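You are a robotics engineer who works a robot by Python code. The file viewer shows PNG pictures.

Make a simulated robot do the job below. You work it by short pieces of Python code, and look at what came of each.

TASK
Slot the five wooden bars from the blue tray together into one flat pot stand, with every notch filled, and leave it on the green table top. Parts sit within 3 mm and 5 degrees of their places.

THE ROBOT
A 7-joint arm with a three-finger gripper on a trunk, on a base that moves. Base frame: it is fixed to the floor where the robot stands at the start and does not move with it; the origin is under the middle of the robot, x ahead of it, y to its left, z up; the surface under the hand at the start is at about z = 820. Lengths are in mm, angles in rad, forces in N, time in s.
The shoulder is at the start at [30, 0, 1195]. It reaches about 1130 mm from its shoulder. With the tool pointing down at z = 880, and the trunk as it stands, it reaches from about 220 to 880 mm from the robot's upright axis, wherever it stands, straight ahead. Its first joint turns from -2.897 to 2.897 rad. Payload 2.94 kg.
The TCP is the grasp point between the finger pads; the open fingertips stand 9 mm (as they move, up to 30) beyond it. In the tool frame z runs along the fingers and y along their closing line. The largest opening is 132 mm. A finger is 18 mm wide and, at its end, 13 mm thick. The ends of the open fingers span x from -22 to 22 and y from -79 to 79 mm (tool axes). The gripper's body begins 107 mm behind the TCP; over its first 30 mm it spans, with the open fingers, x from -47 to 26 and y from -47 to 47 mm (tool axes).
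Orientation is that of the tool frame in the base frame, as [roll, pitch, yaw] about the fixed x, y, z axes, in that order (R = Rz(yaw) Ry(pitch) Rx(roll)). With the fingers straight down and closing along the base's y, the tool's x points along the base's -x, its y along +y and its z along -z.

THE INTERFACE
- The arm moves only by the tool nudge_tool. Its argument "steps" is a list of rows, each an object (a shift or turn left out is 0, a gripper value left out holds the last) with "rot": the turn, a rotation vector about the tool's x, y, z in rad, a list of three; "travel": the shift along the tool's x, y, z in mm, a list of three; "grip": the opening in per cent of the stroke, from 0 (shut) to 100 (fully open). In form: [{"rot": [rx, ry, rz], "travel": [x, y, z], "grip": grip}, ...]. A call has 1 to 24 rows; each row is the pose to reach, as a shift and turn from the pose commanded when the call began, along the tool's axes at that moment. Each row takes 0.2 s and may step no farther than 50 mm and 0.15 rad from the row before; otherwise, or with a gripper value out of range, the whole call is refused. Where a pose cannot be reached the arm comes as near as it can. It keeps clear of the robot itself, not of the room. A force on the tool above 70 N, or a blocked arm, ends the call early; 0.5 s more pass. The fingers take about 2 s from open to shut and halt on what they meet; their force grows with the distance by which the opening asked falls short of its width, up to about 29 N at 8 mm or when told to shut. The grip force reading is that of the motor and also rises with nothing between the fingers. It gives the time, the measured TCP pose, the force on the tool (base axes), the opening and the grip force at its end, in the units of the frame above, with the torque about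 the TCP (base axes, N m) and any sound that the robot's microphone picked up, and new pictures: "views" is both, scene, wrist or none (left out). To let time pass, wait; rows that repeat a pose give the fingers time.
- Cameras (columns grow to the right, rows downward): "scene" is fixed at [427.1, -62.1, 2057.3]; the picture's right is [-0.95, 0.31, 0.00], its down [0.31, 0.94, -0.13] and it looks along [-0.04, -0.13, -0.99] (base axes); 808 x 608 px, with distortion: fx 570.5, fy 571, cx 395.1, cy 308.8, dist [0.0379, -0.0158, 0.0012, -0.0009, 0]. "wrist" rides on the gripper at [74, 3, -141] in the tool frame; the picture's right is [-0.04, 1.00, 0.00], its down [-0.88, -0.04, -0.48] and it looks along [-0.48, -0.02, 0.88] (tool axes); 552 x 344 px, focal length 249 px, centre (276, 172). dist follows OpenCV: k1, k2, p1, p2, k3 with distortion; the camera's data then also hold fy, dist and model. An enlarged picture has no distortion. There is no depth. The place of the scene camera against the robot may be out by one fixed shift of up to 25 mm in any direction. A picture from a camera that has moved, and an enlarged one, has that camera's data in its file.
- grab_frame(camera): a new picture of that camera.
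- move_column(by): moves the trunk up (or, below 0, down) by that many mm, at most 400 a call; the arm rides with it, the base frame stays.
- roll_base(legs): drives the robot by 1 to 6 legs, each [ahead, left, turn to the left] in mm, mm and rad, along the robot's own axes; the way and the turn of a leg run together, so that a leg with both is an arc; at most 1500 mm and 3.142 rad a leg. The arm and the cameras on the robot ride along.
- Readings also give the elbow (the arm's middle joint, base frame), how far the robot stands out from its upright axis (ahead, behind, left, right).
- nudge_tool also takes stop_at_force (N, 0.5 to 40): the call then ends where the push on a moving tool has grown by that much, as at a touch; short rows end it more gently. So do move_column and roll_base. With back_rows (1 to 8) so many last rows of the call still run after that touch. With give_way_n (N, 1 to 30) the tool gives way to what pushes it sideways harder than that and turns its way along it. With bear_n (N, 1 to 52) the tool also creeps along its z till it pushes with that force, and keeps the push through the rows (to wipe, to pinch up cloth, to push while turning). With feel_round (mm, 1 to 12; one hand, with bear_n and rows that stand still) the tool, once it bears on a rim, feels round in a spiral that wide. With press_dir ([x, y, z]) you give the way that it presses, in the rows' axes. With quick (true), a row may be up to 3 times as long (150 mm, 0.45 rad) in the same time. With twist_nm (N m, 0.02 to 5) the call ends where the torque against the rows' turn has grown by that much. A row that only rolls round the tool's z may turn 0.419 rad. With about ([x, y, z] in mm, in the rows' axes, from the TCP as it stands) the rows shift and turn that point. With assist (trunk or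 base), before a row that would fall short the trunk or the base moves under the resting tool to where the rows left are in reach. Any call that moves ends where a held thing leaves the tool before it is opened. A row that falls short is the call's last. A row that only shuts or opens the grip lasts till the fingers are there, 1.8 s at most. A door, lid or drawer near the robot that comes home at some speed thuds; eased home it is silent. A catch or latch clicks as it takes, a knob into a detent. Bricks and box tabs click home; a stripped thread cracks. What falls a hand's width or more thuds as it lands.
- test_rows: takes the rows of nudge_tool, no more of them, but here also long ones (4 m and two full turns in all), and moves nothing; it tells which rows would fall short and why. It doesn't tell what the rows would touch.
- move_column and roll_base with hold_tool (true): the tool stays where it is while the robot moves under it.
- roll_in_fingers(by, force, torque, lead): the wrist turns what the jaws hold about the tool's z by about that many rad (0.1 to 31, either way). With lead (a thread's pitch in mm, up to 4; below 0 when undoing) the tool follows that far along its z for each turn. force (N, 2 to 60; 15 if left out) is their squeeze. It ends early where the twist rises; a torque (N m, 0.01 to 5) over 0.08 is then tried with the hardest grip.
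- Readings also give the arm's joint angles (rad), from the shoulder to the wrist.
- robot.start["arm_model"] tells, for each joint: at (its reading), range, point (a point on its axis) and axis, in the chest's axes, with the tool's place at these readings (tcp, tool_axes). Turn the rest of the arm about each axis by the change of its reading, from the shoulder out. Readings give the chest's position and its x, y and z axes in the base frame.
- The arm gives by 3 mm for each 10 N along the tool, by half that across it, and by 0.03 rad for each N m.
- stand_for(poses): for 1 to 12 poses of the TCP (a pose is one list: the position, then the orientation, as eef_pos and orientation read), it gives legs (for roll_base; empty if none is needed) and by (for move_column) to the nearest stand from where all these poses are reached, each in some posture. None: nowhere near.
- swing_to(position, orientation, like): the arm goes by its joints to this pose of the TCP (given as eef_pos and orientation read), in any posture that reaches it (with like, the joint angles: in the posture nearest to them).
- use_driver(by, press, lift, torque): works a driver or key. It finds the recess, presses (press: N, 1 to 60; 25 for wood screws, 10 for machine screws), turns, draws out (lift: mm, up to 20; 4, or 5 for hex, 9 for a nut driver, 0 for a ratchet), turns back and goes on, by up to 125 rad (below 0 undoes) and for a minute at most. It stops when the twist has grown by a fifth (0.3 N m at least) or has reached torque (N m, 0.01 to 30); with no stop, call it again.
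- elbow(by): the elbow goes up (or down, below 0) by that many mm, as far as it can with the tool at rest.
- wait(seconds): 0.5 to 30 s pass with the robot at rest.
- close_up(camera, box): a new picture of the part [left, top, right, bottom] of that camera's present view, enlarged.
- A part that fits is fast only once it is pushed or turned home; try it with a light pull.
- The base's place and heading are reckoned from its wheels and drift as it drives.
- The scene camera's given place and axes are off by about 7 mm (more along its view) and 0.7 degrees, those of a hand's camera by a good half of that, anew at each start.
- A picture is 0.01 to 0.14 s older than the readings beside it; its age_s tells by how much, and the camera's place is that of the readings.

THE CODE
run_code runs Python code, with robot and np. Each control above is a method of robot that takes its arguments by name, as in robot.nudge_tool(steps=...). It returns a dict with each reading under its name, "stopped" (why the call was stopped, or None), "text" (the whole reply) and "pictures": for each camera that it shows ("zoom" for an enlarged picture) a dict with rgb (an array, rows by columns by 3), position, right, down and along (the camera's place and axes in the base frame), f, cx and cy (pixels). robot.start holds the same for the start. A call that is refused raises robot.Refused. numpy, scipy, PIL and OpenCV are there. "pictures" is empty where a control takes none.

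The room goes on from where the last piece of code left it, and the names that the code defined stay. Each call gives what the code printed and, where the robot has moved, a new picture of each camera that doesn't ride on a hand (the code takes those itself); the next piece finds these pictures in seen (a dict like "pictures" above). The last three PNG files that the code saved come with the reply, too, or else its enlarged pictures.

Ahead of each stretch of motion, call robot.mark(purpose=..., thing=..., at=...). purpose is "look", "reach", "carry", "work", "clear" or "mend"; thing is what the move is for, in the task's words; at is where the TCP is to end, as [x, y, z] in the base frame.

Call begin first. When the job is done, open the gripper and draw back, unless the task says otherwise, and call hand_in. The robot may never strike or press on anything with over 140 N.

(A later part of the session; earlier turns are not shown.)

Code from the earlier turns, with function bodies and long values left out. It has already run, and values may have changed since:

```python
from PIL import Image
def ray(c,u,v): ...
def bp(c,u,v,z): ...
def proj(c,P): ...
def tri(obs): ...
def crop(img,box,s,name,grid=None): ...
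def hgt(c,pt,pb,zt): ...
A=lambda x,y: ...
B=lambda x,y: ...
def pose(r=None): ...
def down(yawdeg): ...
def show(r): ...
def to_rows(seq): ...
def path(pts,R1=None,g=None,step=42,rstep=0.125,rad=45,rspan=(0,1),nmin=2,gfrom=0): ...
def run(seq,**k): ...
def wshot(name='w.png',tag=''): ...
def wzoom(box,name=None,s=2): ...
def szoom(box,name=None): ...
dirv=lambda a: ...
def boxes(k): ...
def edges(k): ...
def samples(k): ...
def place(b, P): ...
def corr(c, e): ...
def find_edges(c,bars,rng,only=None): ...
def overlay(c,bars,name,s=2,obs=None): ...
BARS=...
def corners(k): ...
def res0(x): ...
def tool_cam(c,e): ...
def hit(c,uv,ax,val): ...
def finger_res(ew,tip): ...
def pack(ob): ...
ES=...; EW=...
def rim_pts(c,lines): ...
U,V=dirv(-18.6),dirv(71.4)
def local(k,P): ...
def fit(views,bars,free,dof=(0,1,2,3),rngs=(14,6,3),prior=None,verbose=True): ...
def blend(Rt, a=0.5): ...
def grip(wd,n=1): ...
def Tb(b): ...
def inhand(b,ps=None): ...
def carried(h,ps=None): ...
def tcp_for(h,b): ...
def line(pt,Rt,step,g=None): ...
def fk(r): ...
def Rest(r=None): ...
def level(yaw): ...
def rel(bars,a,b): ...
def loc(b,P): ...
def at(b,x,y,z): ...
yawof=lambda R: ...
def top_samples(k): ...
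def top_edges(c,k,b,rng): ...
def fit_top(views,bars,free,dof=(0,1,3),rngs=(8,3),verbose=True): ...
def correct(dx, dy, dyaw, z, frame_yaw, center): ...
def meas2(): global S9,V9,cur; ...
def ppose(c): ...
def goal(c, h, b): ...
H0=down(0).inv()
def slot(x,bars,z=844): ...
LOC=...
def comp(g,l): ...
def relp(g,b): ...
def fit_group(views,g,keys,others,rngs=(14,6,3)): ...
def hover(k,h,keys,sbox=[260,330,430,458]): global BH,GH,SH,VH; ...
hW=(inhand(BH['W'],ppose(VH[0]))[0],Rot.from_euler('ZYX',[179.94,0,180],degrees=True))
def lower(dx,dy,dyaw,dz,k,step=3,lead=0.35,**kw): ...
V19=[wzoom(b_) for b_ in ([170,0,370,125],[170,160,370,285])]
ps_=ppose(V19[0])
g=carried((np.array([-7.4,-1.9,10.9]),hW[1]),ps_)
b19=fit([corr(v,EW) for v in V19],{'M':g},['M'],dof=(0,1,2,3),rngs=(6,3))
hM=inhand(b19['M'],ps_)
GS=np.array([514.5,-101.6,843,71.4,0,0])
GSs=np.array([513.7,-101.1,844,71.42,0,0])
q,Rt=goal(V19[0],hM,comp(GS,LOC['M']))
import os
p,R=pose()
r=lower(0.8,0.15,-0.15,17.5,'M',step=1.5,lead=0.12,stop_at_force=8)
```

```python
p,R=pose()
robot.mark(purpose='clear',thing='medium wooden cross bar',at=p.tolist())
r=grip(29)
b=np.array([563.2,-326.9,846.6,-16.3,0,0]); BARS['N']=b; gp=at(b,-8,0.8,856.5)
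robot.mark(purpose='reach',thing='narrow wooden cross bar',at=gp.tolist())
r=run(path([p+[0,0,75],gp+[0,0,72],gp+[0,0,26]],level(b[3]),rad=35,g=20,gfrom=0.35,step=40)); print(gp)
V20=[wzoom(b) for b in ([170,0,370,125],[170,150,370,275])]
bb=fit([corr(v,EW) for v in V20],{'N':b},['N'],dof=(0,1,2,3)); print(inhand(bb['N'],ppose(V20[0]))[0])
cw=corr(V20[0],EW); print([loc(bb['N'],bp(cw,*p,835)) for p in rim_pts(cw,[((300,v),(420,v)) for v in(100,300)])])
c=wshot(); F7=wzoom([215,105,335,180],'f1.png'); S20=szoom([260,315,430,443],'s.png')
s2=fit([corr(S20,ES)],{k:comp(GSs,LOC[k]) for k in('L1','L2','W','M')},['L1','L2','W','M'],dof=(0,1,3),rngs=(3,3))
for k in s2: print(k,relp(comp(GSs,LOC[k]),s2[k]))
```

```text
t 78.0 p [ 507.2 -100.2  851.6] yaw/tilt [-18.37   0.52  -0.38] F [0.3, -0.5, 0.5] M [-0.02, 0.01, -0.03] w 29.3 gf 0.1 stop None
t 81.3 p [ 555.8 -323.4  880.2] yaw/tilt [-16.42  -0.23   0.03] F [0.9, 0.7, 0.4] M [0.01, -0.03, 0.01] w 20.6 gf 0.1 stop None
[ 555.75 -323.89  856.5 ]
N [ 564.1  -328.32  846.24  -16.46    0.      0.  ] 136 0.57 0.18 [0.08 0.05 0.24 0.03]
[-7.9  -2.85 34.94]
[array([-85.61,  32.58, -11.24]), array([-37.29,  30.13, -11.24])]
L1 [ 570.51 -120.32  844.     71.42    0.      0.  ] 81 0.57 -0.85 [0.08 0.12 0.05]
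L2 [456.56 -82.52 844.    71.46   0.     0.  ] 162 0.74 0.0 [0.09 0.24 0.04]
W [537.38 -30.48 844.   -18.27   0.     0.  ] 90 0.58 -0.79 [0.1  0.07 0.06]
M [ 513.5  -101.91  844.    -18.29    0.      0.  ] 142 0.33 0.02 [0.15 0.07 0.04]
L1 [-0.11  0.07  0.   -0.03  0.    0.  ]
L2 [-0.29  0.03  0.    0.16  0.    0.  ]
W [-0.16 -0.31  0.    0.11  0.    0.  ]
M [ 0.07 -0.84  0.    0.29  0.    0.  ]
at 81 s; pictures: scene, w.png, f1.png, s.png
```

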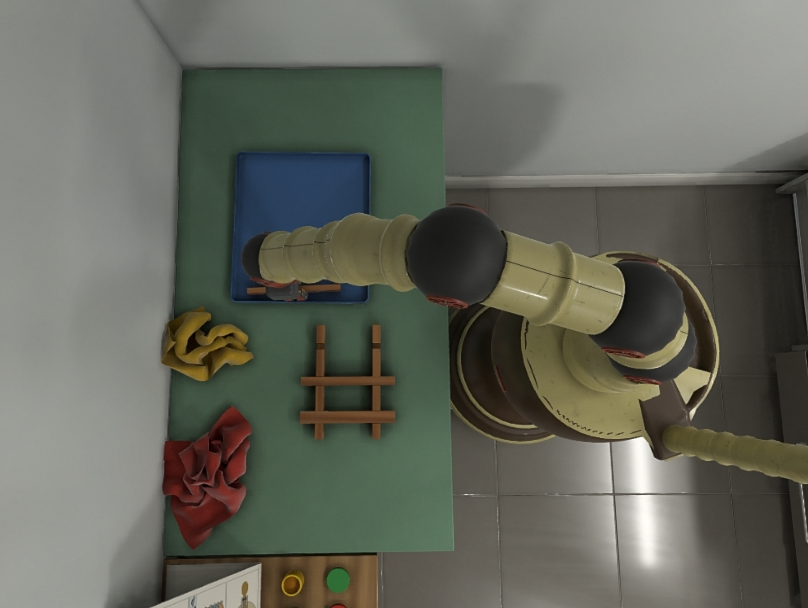

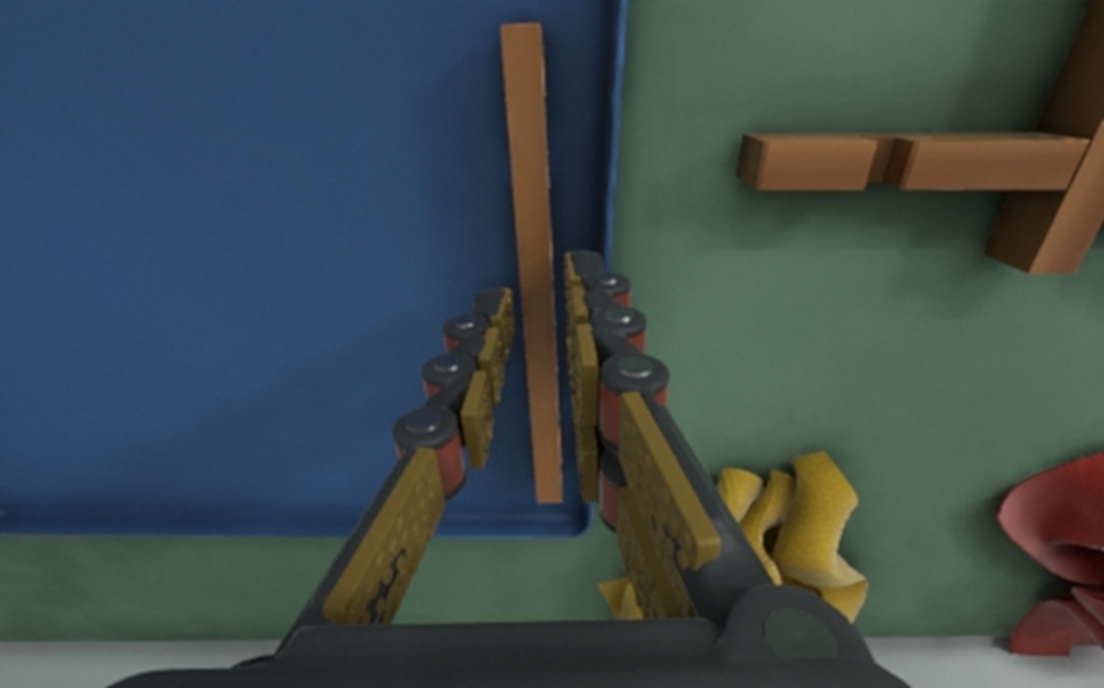

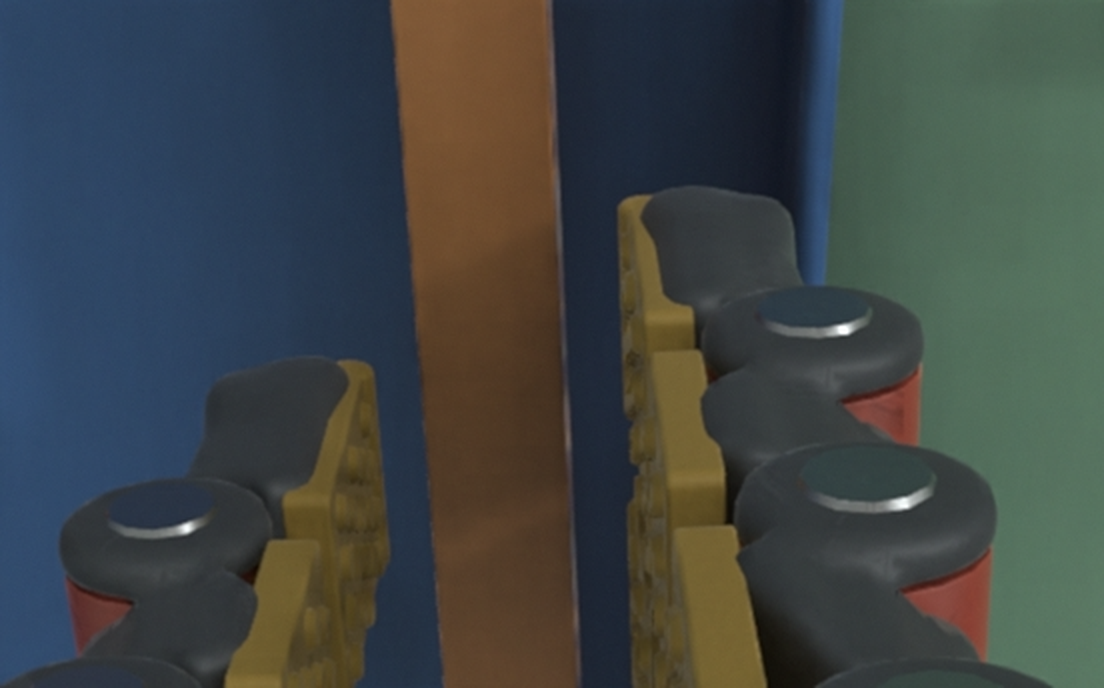

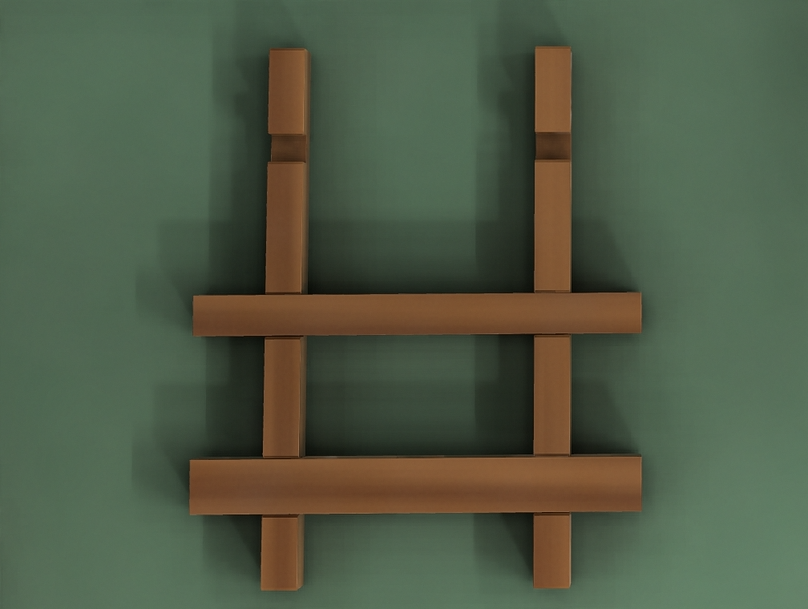

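```python
b=bb['N']; seq=[]
for y,d in [(1.8,32.5),(1.2,29.5),(0.3,26.5),(-1,23.5),(-1.4,21),(-1.4,17.5),(-1.4,14),(-1.4,10.3)]:
    q,Rt=goal(V20[0],(np.array([-7.7,-y,d]),H0),b); seq.append((q,Rt,None))
r=run(seq,stop_at_force=5)
assert not r['stopped']
r=grip(0)
V21=[wzoom(b_) for b_ in ([170,0,370,125],[170,160,370,285])]; ps_=ppose(V21[0])
g=carried((np.array([-7.7,-1.9,10.3]),hW[1]),ps_)
b21=fit([corr(v,EW) for v in V21],{'N':g},['N'],dof=(0,1,2,3),rngs=(8,3)); hN=inhand(b21['N'],ps_); print(hN[0],hN[1].as_euler('ZYX',degrees=True))
assert 10.5<r['width']<13 and hN[0][2]<13.5
GS=np.array([514.3,-101.8,842.5,71.4,0,0]); GSs=np.array([513.55,-101.5,844,71.42,0,0])
LOC['L2']=np.array([-0.4,60.05,0,0,0,0]); LOC['L1']=np.array([0.1,-60.05,0,0,0,0]); LOC['M']=np.array([-0.2,-0.1,0,-89.72,0,0]); LOC['W']=np.array([74.8,0,0,-89.72,0,0]); LOC['N']=np.array([-75.15,0,0,-89.75,0,0])
q,Rt=goal(V21[0],hN,comp(GS,LOC['N'])); print(q)
p,R=pose()
robot.mark(purpose='carry',thing='narrow wooden cross bar',at=q.tolist())
r=run(path([p+[0,0,62],q+[0,0,66],q+[0,0,32]],Rt,rad=28,step=32,rspan=(0.15,0.9)))
if not r['stopped']: hover('N',hN,['L1','L2','W','M'],sbox=[260,315,430,443])
```

```text
t 83.3 p [ 553.2 -326.8  856. ] yaw/tilt [-16.48   0.34   0.21] F [-0.2, -0.5, -0.6] M [-0.02, 0.0, 0.0] w 20.6 gf 0.1 stop None
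t 84.5 p [ 553.6 -326.6  856.1] yaw/tilt [-16.48   0.34   0.21] F [-0.1, 0.2, -0.5] M [-0.01, 0.0, 0.04] w 12.4 gf 28.4 stop None
N [ 562.41 -329.68  846.84  -16.43    0.5     0.36] 89 0.6 -0.01 [0.07 0.05 0.19 0.04]
[-8.84 -1.92  8.99] [ 180.    0. -180.]
[ 481.61 -169.61  851.67]
t 87.2 p [ 483.2 -169.9  881.8] yaw/tilt [-18.43  -0.23   0.03] F [0.5, 0.5, -0.6] M [0.01, -0.02, -0.01] w 12.4 gf 29.3 stop None
stand [ 514.81 -100.99  842.43   71.34   -0.04   -0.09] 172 0.57 -0.43 [0.06 0.05 0.11 0.02 0.07 0.05]
by grip    [ 1.52  0.31 32.31 -0.1  -0.13  0.15]
N [ 492.3  -172.36  874.6   -18.53   -0.21    0.19] 66 0.58 -0.13 [0.06 0.05 0.18 0.03]
silhouette [ 1.57  0.35 32.23 -0.12 -0.13  0.15] [-8.89 -1.89  9.08]
top N [ 492.3  -172.2   873.72  -18.54   -0.62    0.19] 116 0.42 0.78 [0.13 0.04 0.86 0.04 0.51]
top        [ 1.52  0.49 31.34 -0.12 -0.53  0.15] [-8.84 -1.75  9.96]
top N [ 490.33 -171.7   876.23  -18.45   -0.13    0.15] 33 0.88 1.45 [0.18 0.12]
scene      [ 0.36  1.21 32.23 -0.12 -0.13  0.15]
hand [-18.38  -0.25  -0.01]
at 87 s; pictures: scene, o.png, o2.png, s.png
```

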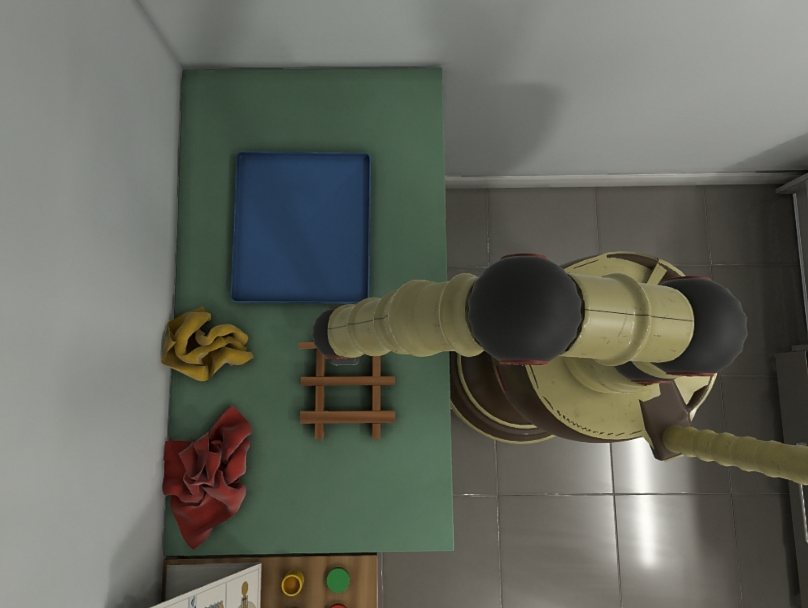

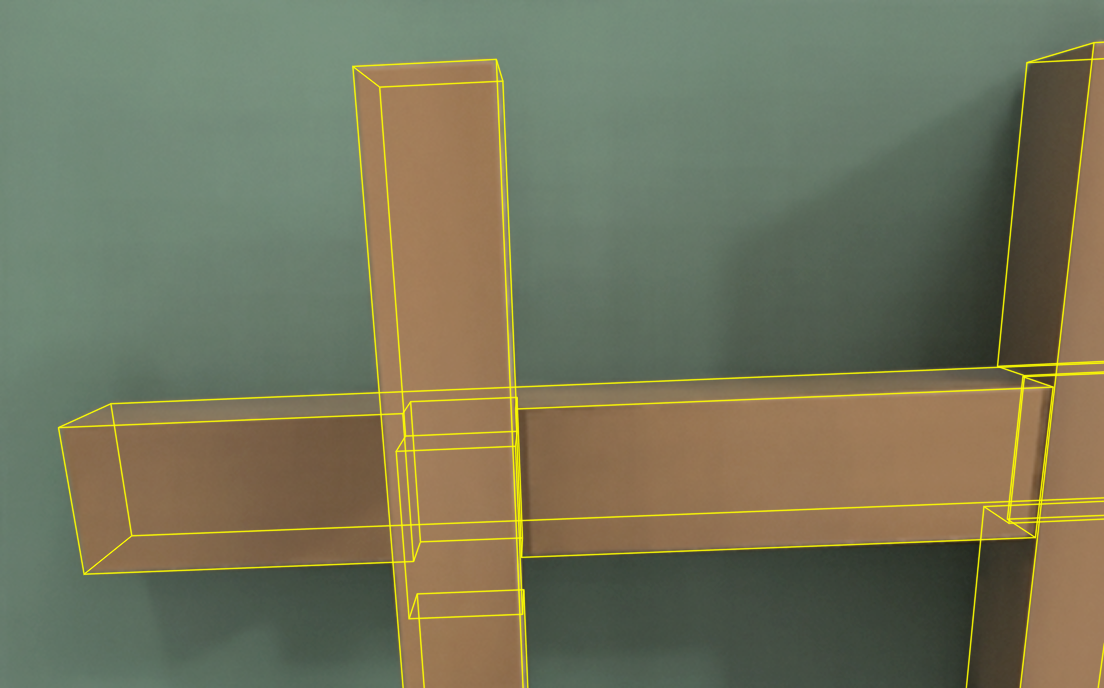

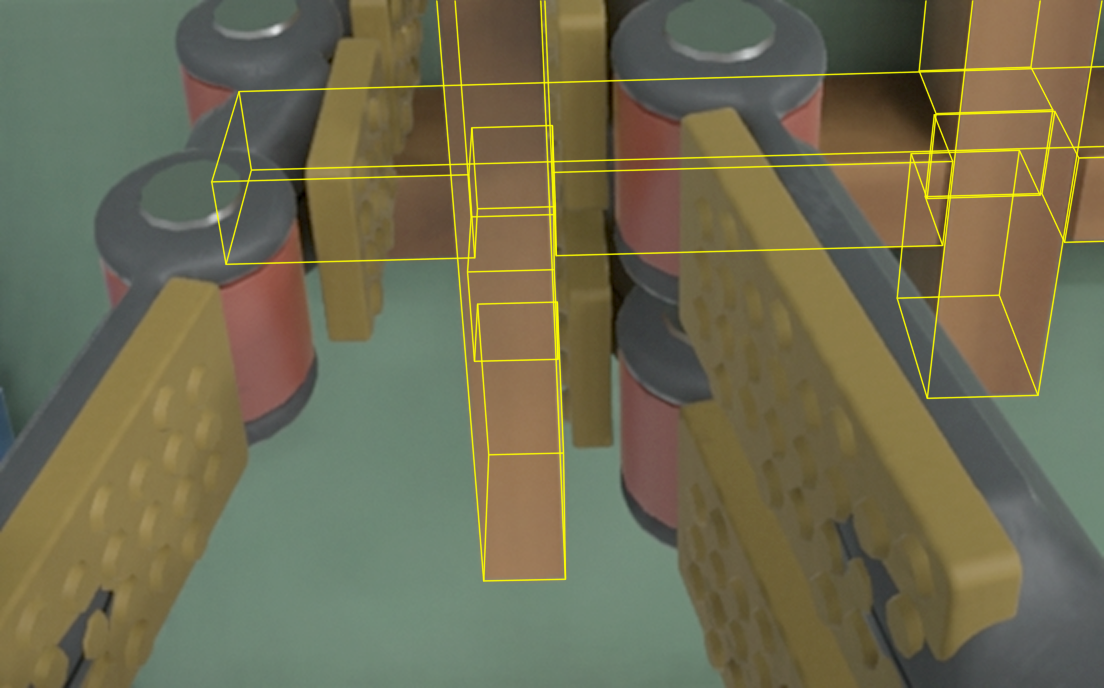

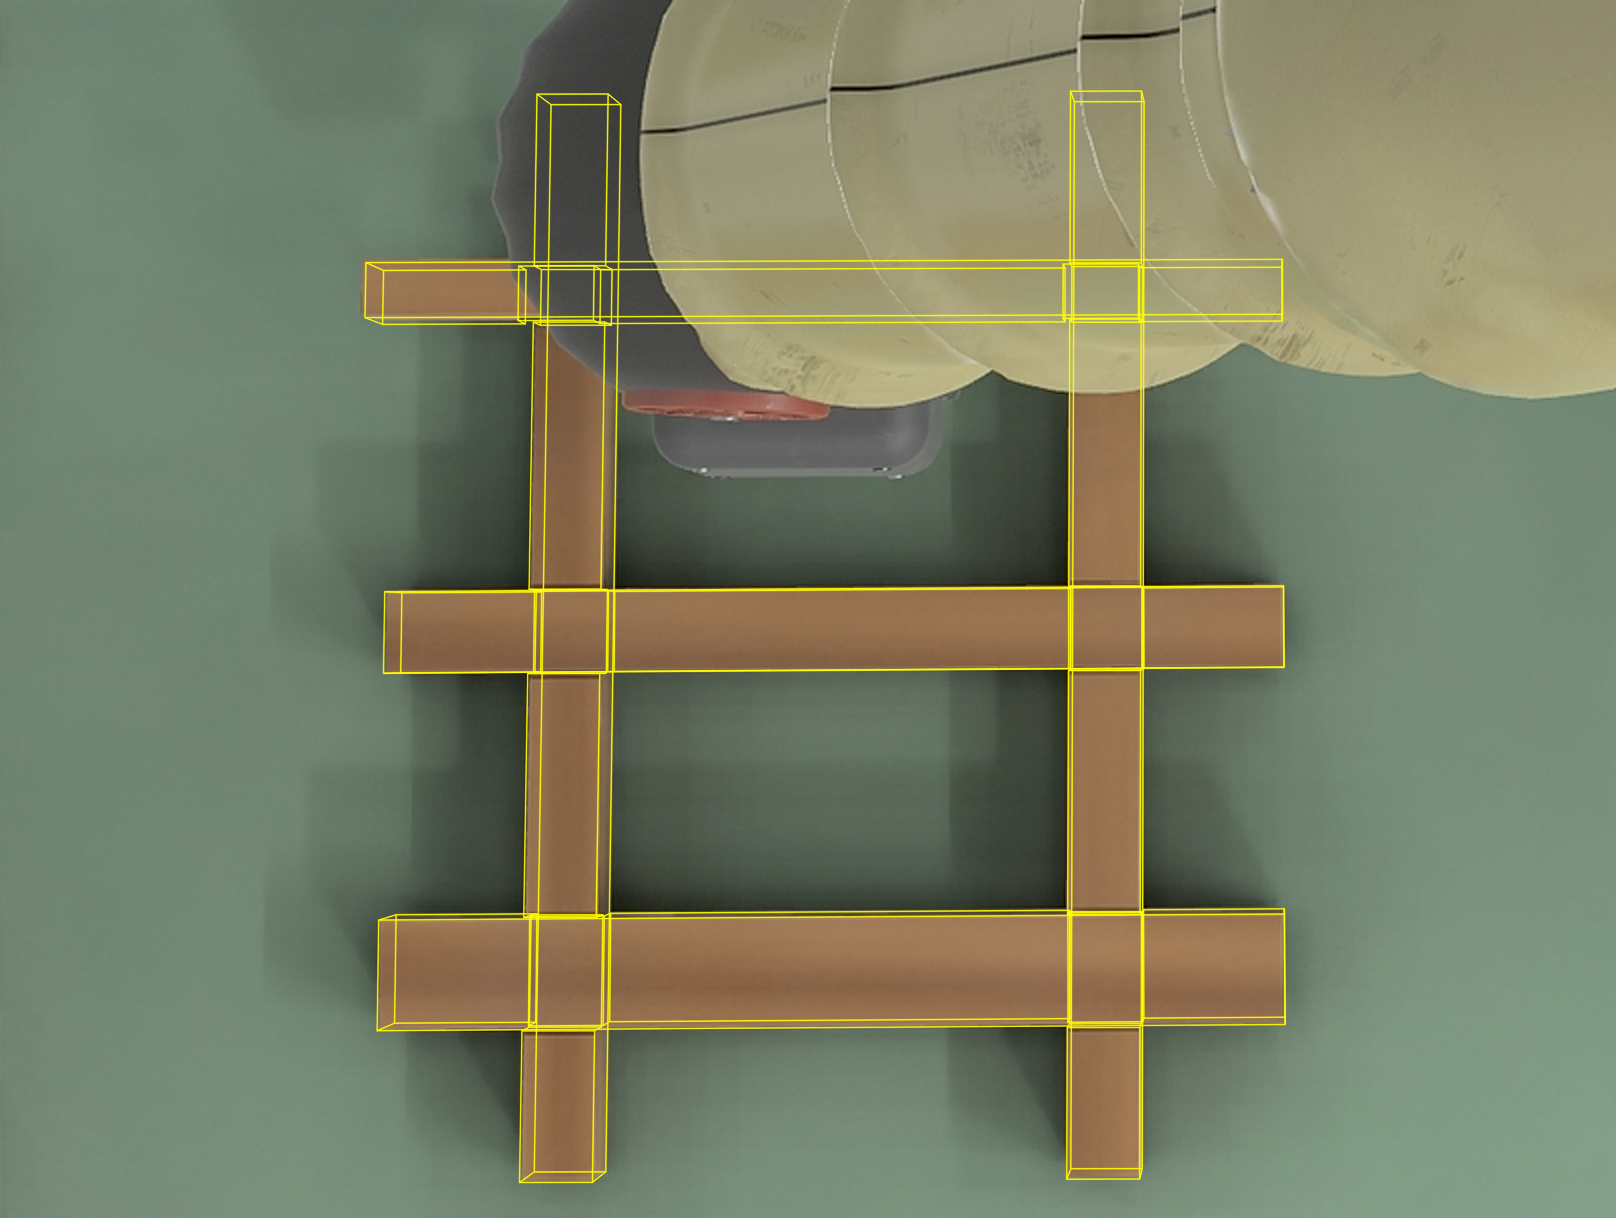

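```python
r=lower(-0.9,-0.35,0.08,16,'N',step=3.2,lead=0.3,stop_at_force=4)
hover('N',hN,['L1','L2','W','M'],sbox=[260,315,430,443])
os.remove('o2.png'); os.remove('s.png')
```

```text
t 88.5 p [ 481.4 -169.2  867.1] yaw/tilt [-18.43  -0.11  -0.03] F [0.3, -0.3, -0.8] M [0.01, -0.01, 0.0] w 12.4 gf 29.3 stop None
stand [ 515.9  -101.47  842.06   71.39   -0.02   -0.19] 169 0.61 -0.51 [0.05 0.05 0.1  0.02 0.06 0.04]
by grip    [-1.04 -0.01 17.14 -0.08 -0.08  0.12]
N [ 490.9  -172.37  859.12  -18.44   -0.27    0.14] 57 0.46 -0.21 [0.06 0.05 0.19 0.03]
silhouette [-1.01 -0.01 17.09 -0.08 -0.08  0.12] [-8.87 -1.92  9.05]
top N [ 490.99 -172.21  858.57  -18.47   -0.46    0.14] 114 0.39 0.71 [0.12 0.04 0.87 0.04 0.51]
top        [-0.98  0.17 16.54 -0.11 -0.27  0.12] [-8.9  -1.74  9.59]
top N [ 487.85 -171.24  861.09  -18.41   -0.08    0.12] 35 0.84 1.4 [0.18 0.12]
scene      [-2.14  0.86 17.09 -0.08 -0.08  0.12]
hand [-18.46  -0.17  -0.04]
at 89 s; pictures: scene, o.png
```

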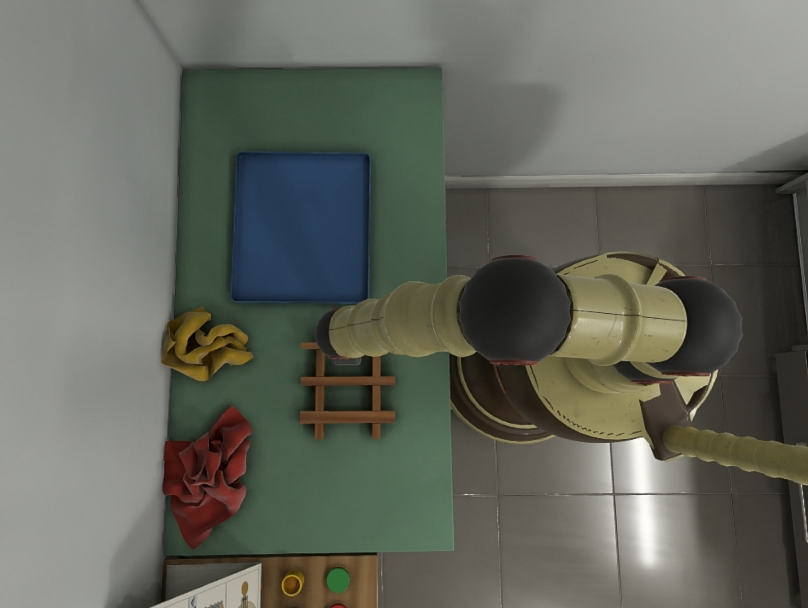

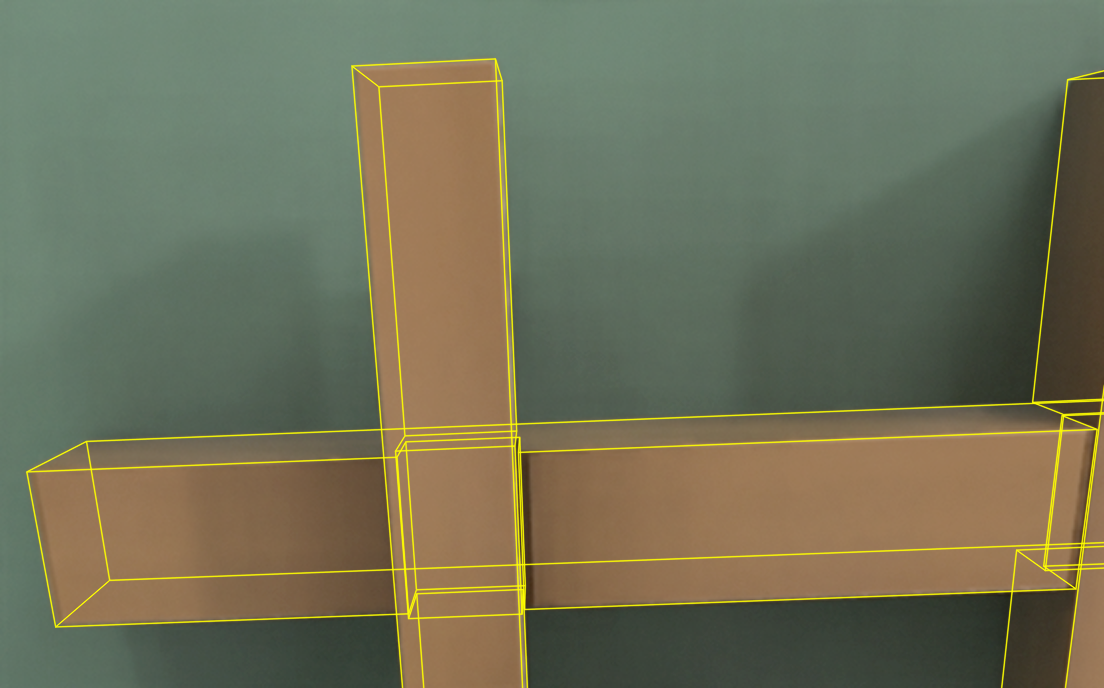

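```python
p,R=pose()
robot.mark(purpose='work',thing='narrow wooden cross bar',at=[float(p[0]),float(p[1]),851])
r=lower(1.1,0.05,0.03,19,'N',step=1.5,lead=0.12,stop_at_force=8)
hover('N',hN,['L1','L2','W','M'],sbox=[260,315,430,443])
os.remove('s.png')
```

```text
t 91.3 p [ 482.4 -168.8  851.4] yaw/tilt [-18.31   0.4    0.15] F [0.6, -0.2, 5.8] M [0.03, 0.04, 0.0] w 12.4 gf 28.9 stop None
stand [ 514.67 -102.84  842.65   71.45    0.13   -0.01] 131 0.53 -0.59 [0.09 0.08 0.17 0.03 0.07 0.06]
by grip    [ 0.19 -0.13  1.08 -0.14  0.4   0.25]
N [ 490.9  -174.3   843.85  -18.43    0.4     0.12] 53 0.52 -0.14 [0.06 0.05 0.19 0.03]
silhouette [ 0.19 -0.16  1.03 -0.13  0.4   0.25] [-8.84 -1.95  9.04]
top N [ 491.05 -174.16  843.88  -18.51    0.52    0.12] 117 0.46 0.42 [0.13 0.04 0.89 0.05 0.52]
top        [ 0.3   0.02  1.05 -0.2   0.52  0.25] [-8.95 -1.78  9.02]
top N [ 489.91 -172.24  845.03  -18.46    0.4     0.25] 32 0.99 0.16 [0.19 0.21]
scene      [ 0.13  0.57  1.03 -0.13  0.4   0.25]
hand [-18.35   0.36   0.04]
at 91 s; pictures: scene, o.png, o2.png
```

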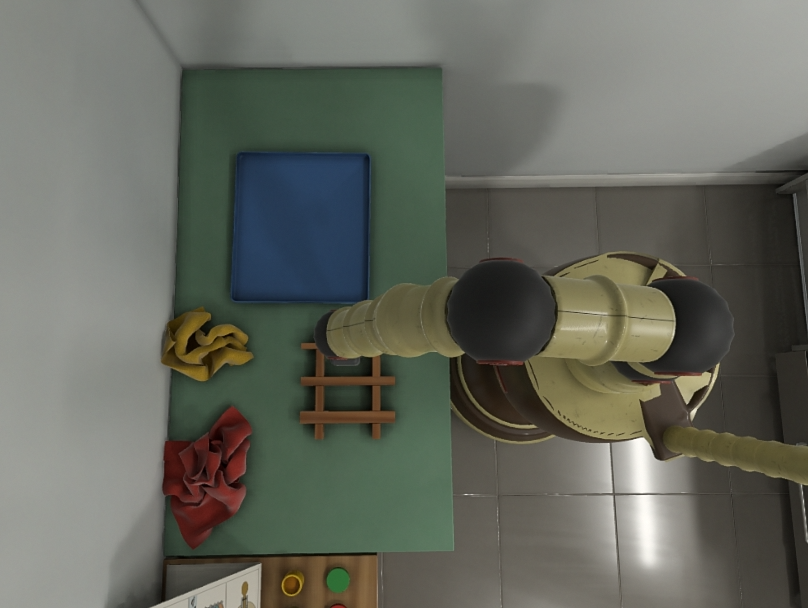

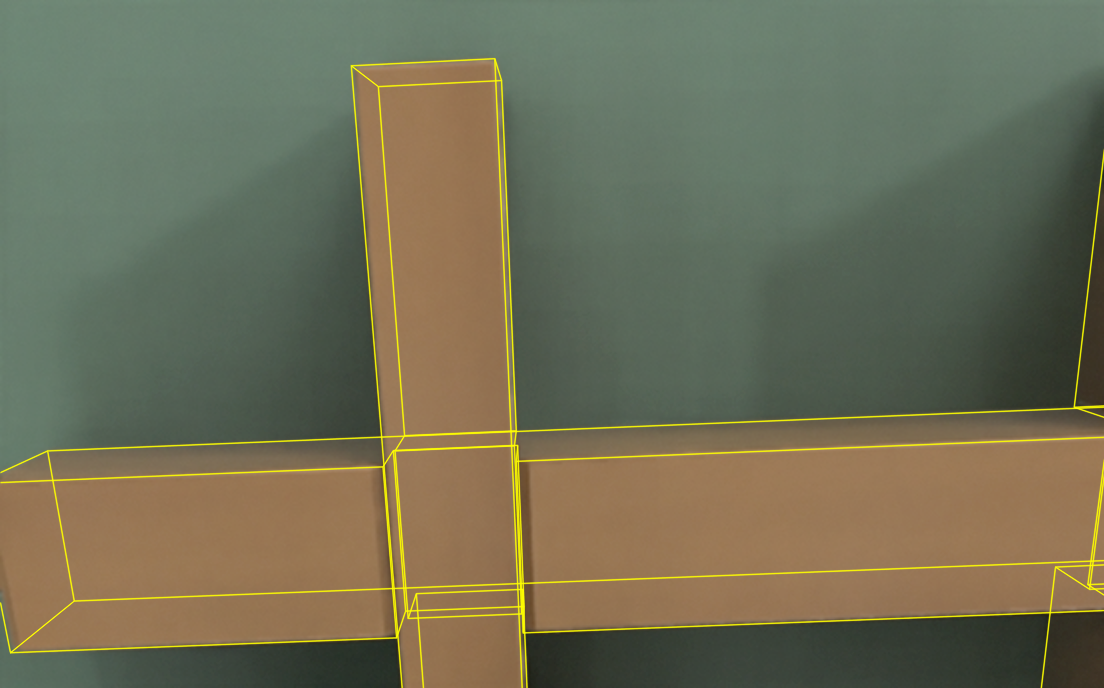

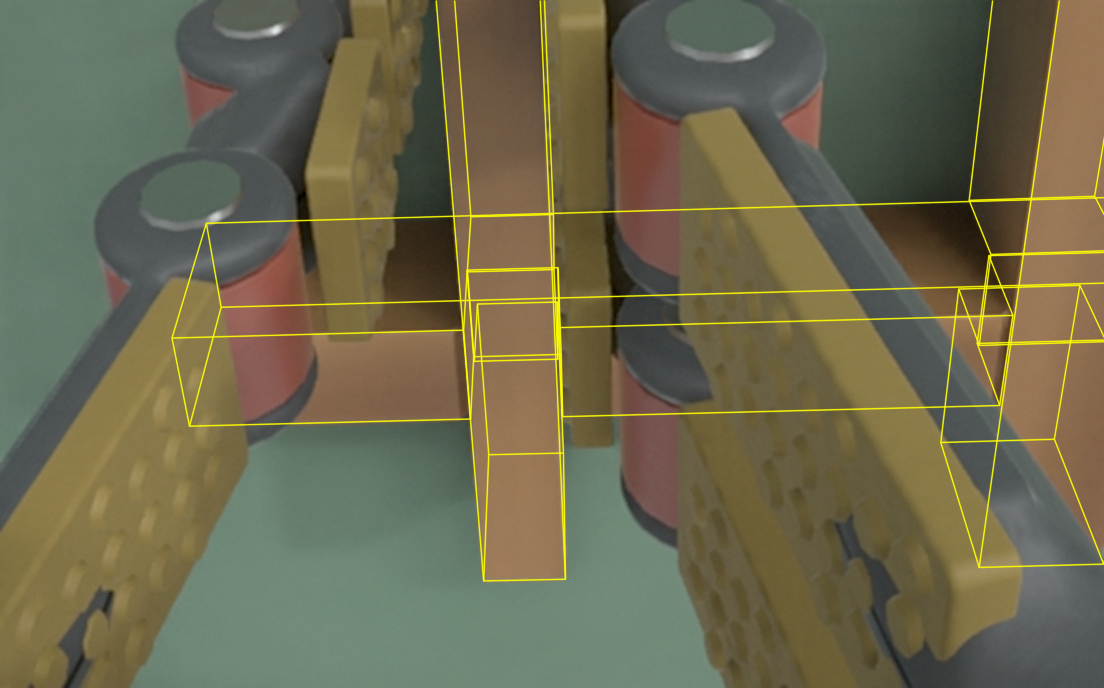

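```python
p,R=pose(); q=p+[0,0,150]-95*V
robot.mark(purpose='clear',thing='pot stand',at=q.tolist())
r=grip(28)
r=run(path([p+[0,0,90],q],None,rad=40,g=132,gfrom=0.3,step=30))
c=wshot()
VF=[wzoom(b) for b in ([300,30,480,142],[300,120,480,232],[372,30,552,142],[372,120,552,232])]; vv=[corr(v,EW) for v in VF]
keys=['L1','L2','W','M','N']; GF=fit_group(vv,GS,keys,{})
bf=fit(vv,{k:comp(GF,LOC[k]) for k in keys},keys,dof=(0,1,2,3,4),rngs=(3,3),verbose=False)
for k in keys: print('wrist',k,relp(GF,bf[k]))
SF=szoom([260,315,430,443],'s.png')
s2=fit([corr(SF,ES)],{k:comp(GSs,LOC[k]) for k in keys},keys,dof=(0,1,3),rngs=(3,3),verbose=False)
for k in keys: print('scene',k,relp(GSs,s2[k]))
_=wzoom([290,50,552,215],'wz.png')
```

```text
t 92.7 p [ 482.2 -169.8  851.7] yaw/tilt [-18.31   0.52   0.15] F [0.1, -0.3, -0.7] M [-0.04, 0.02, 0.0] w 28.1 gf 0.1 stop None
t 95.2 p [ 452.5 -258.9  998.4] yaw/tilt [-18.25   0.23   0.15] F [0.2, 1.0, -0.4] M [-0.02, 0.05, -0.01] w 131.9 gf 0.1 stop None
stand [ 516.65 -102.44  841.91   71.54    0.29    0.15] 359 0.61 -0.39 [0.09 0.09 0.22 0.03 0.07 0.08]
wrist L1 [  1.35 -62.02  -4.09   0.48  -1.02  -0.  ]
wrist L2 [ 1.52 59.5  -5.4   0.2  -1.19 -0.  ]
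wrist W [ 75.54   0.01  -0.92 -90.68  -1.16   0.  ]
wrist M [  1.61  -0.01  -3.52 -91.06  -2.18   0.  ]
wrist N [-74.19 -11.61  -3.52 -87.55   7.48  -0.  ]
scene L1 [  0.43 -60.43   0.     0.25   0.     0.  ]
scene L2 [ 0.01 59.57  0.    0.27  0.    0.  ]
scene W [ 74.95   0.04   0.   -89.75   0.     0.  ]
scene M [ -0.27  -0.07   0.   -89.79   0.     0.  ]
scene N [-75.21  -0.76   0.   -89.78   0.     0.  ]
at 95 s; pictures: scene, w.png, s.png, wz.png
```

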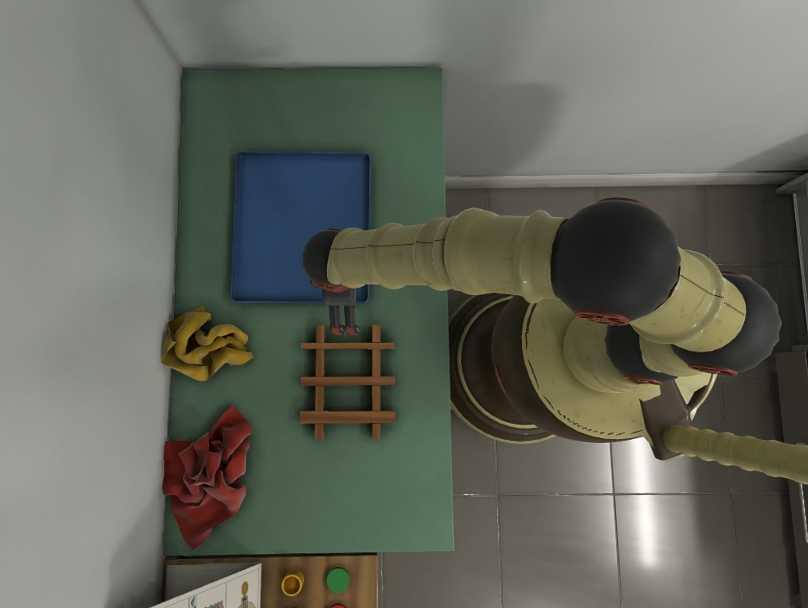

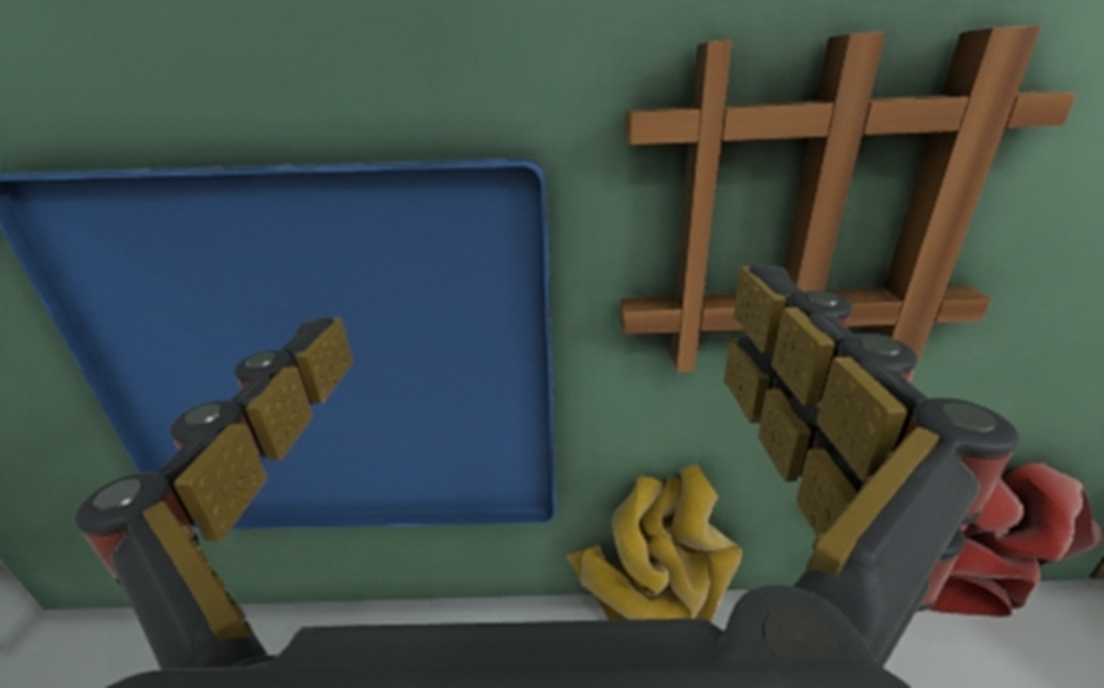

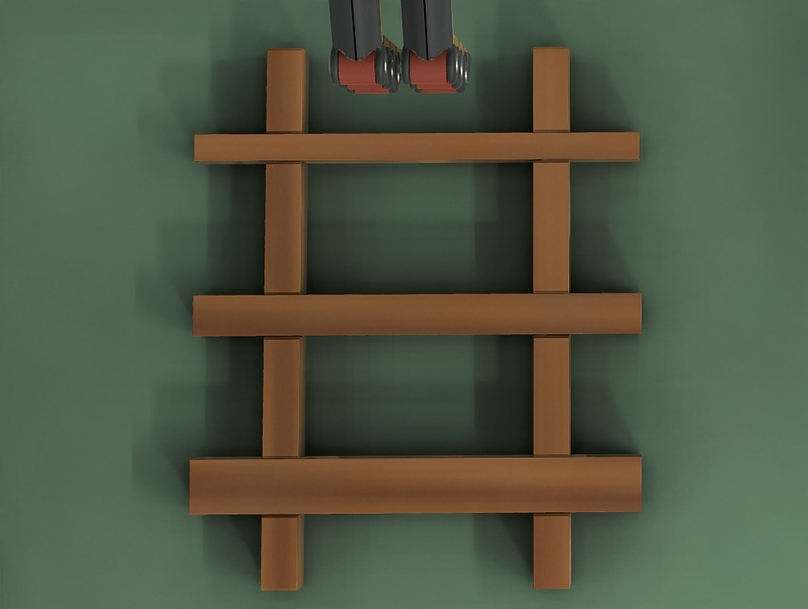

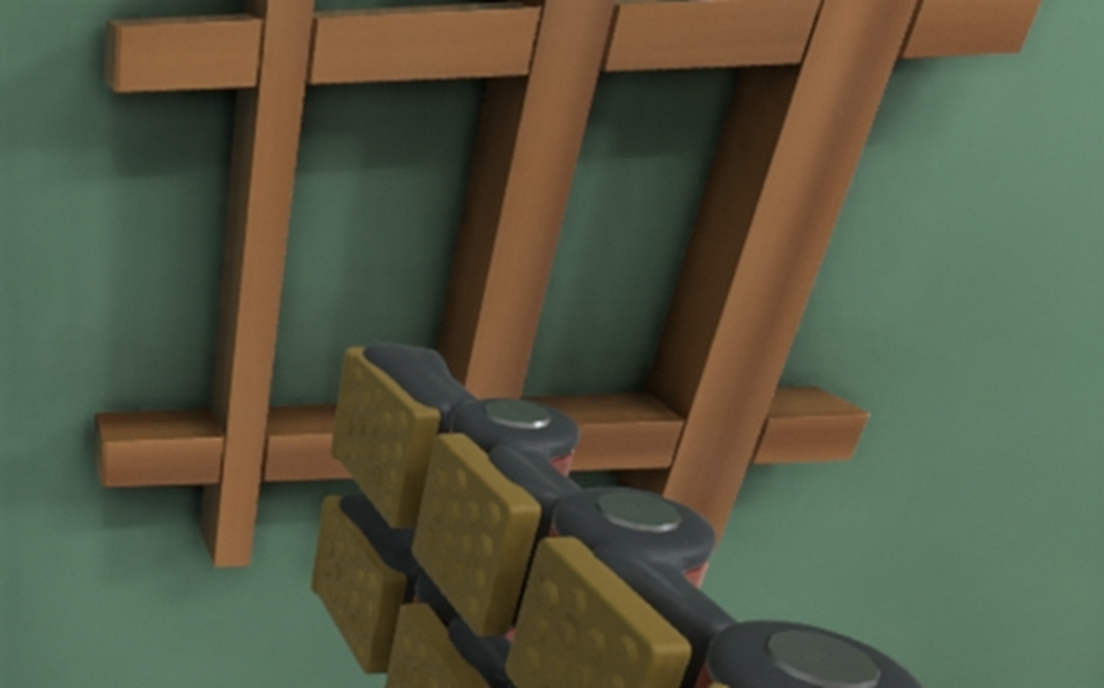

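```python
VF+=[wzoom(b) for b in ([300,0,440,87],[410,0,550,87],[295,125,415,200])]; vv=[corr(v,EW) for v in VF]
GF=fit_group(vv,GF,keys,{},rngs=(4,3)); nom={k:comp(GF,LOC[k]) for k in keys}
bf=fit(vv,nom,keys,dof=(0,1,2,3),rngs=(3,3),verbose=False)
for k in keys: print('wrist',k,relp(GF,bf[k]))
overlay(vv[4],nom,'o.png'); overlay(vv[6],nom,'o2.png'); Image.fromarray(VF[5]['rgb']).resize((1104,688),Image.LANCZOS).save('wz.png')
```

```text
stand [ 516.43 -102.54  842.29   71.55    0.39    0.22] 552 0.81 -0.38 [0.05 0.06 0.12 0.02 0.05 0.06]
wrist L1 [  0.86 -60.69  -1.23  -0.07  -0.     0.  ]
wrist L2 [ 0.96 59.74 -2.28  0.05  0.   -0.  ]
wrist W [ 76.49   0.04  -2.13 -89.7   -0.    -0.  ]
wrist M [  2.24   0.44  -4.69 -89.82   0.     0.  ]
wrist N [-75.18  -0.19  -0.04 -89.86   0.     0.  ]
at 95 s; pictures: o.png, o2.png, wz.png
```

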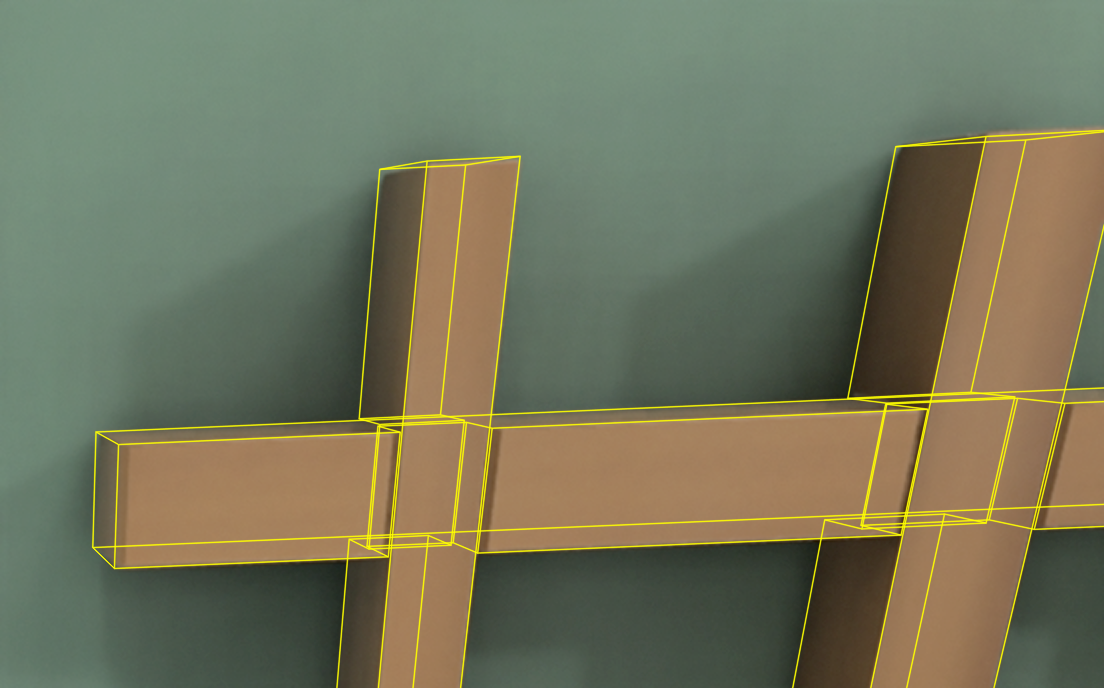

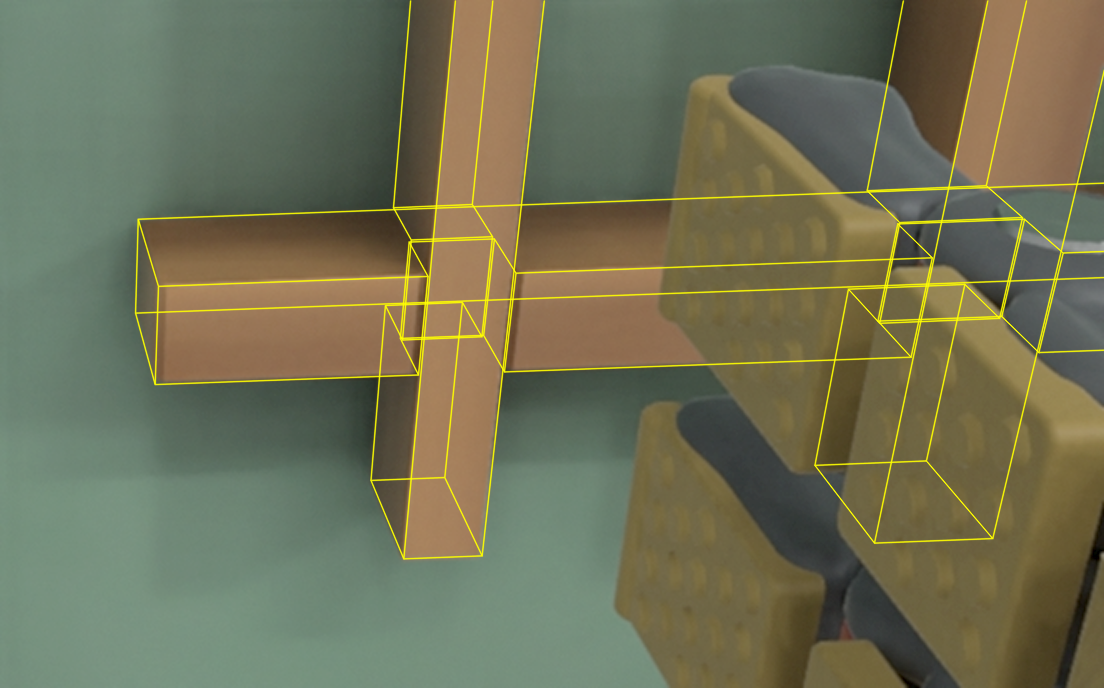

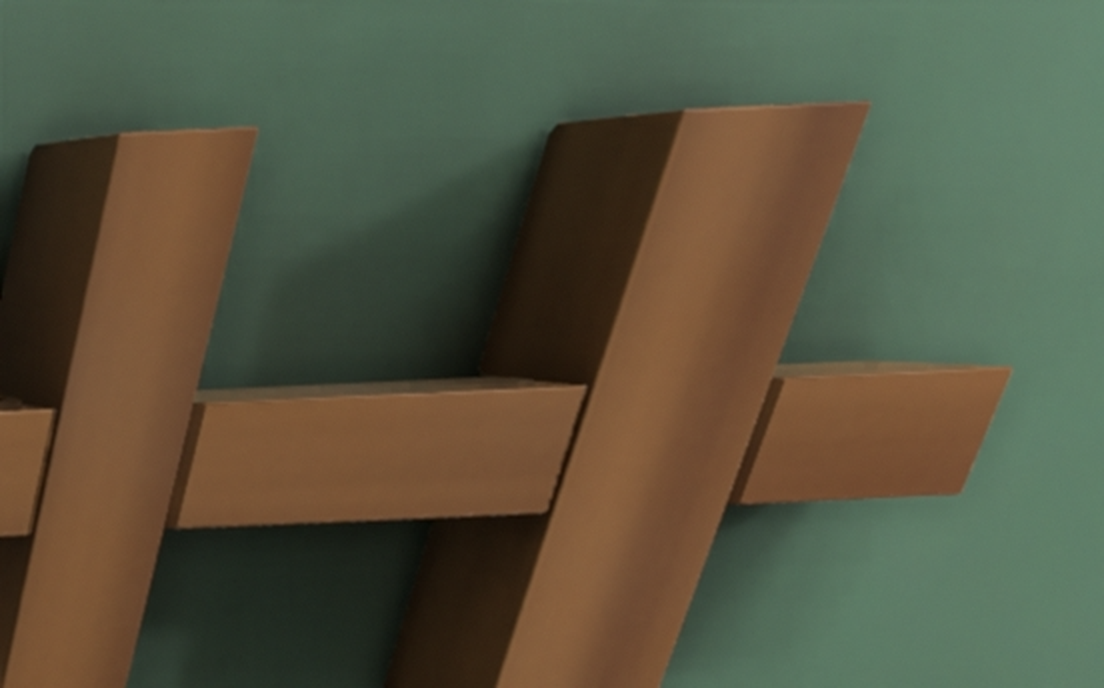

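Request:
hand_in()

```text
Handed in.
```

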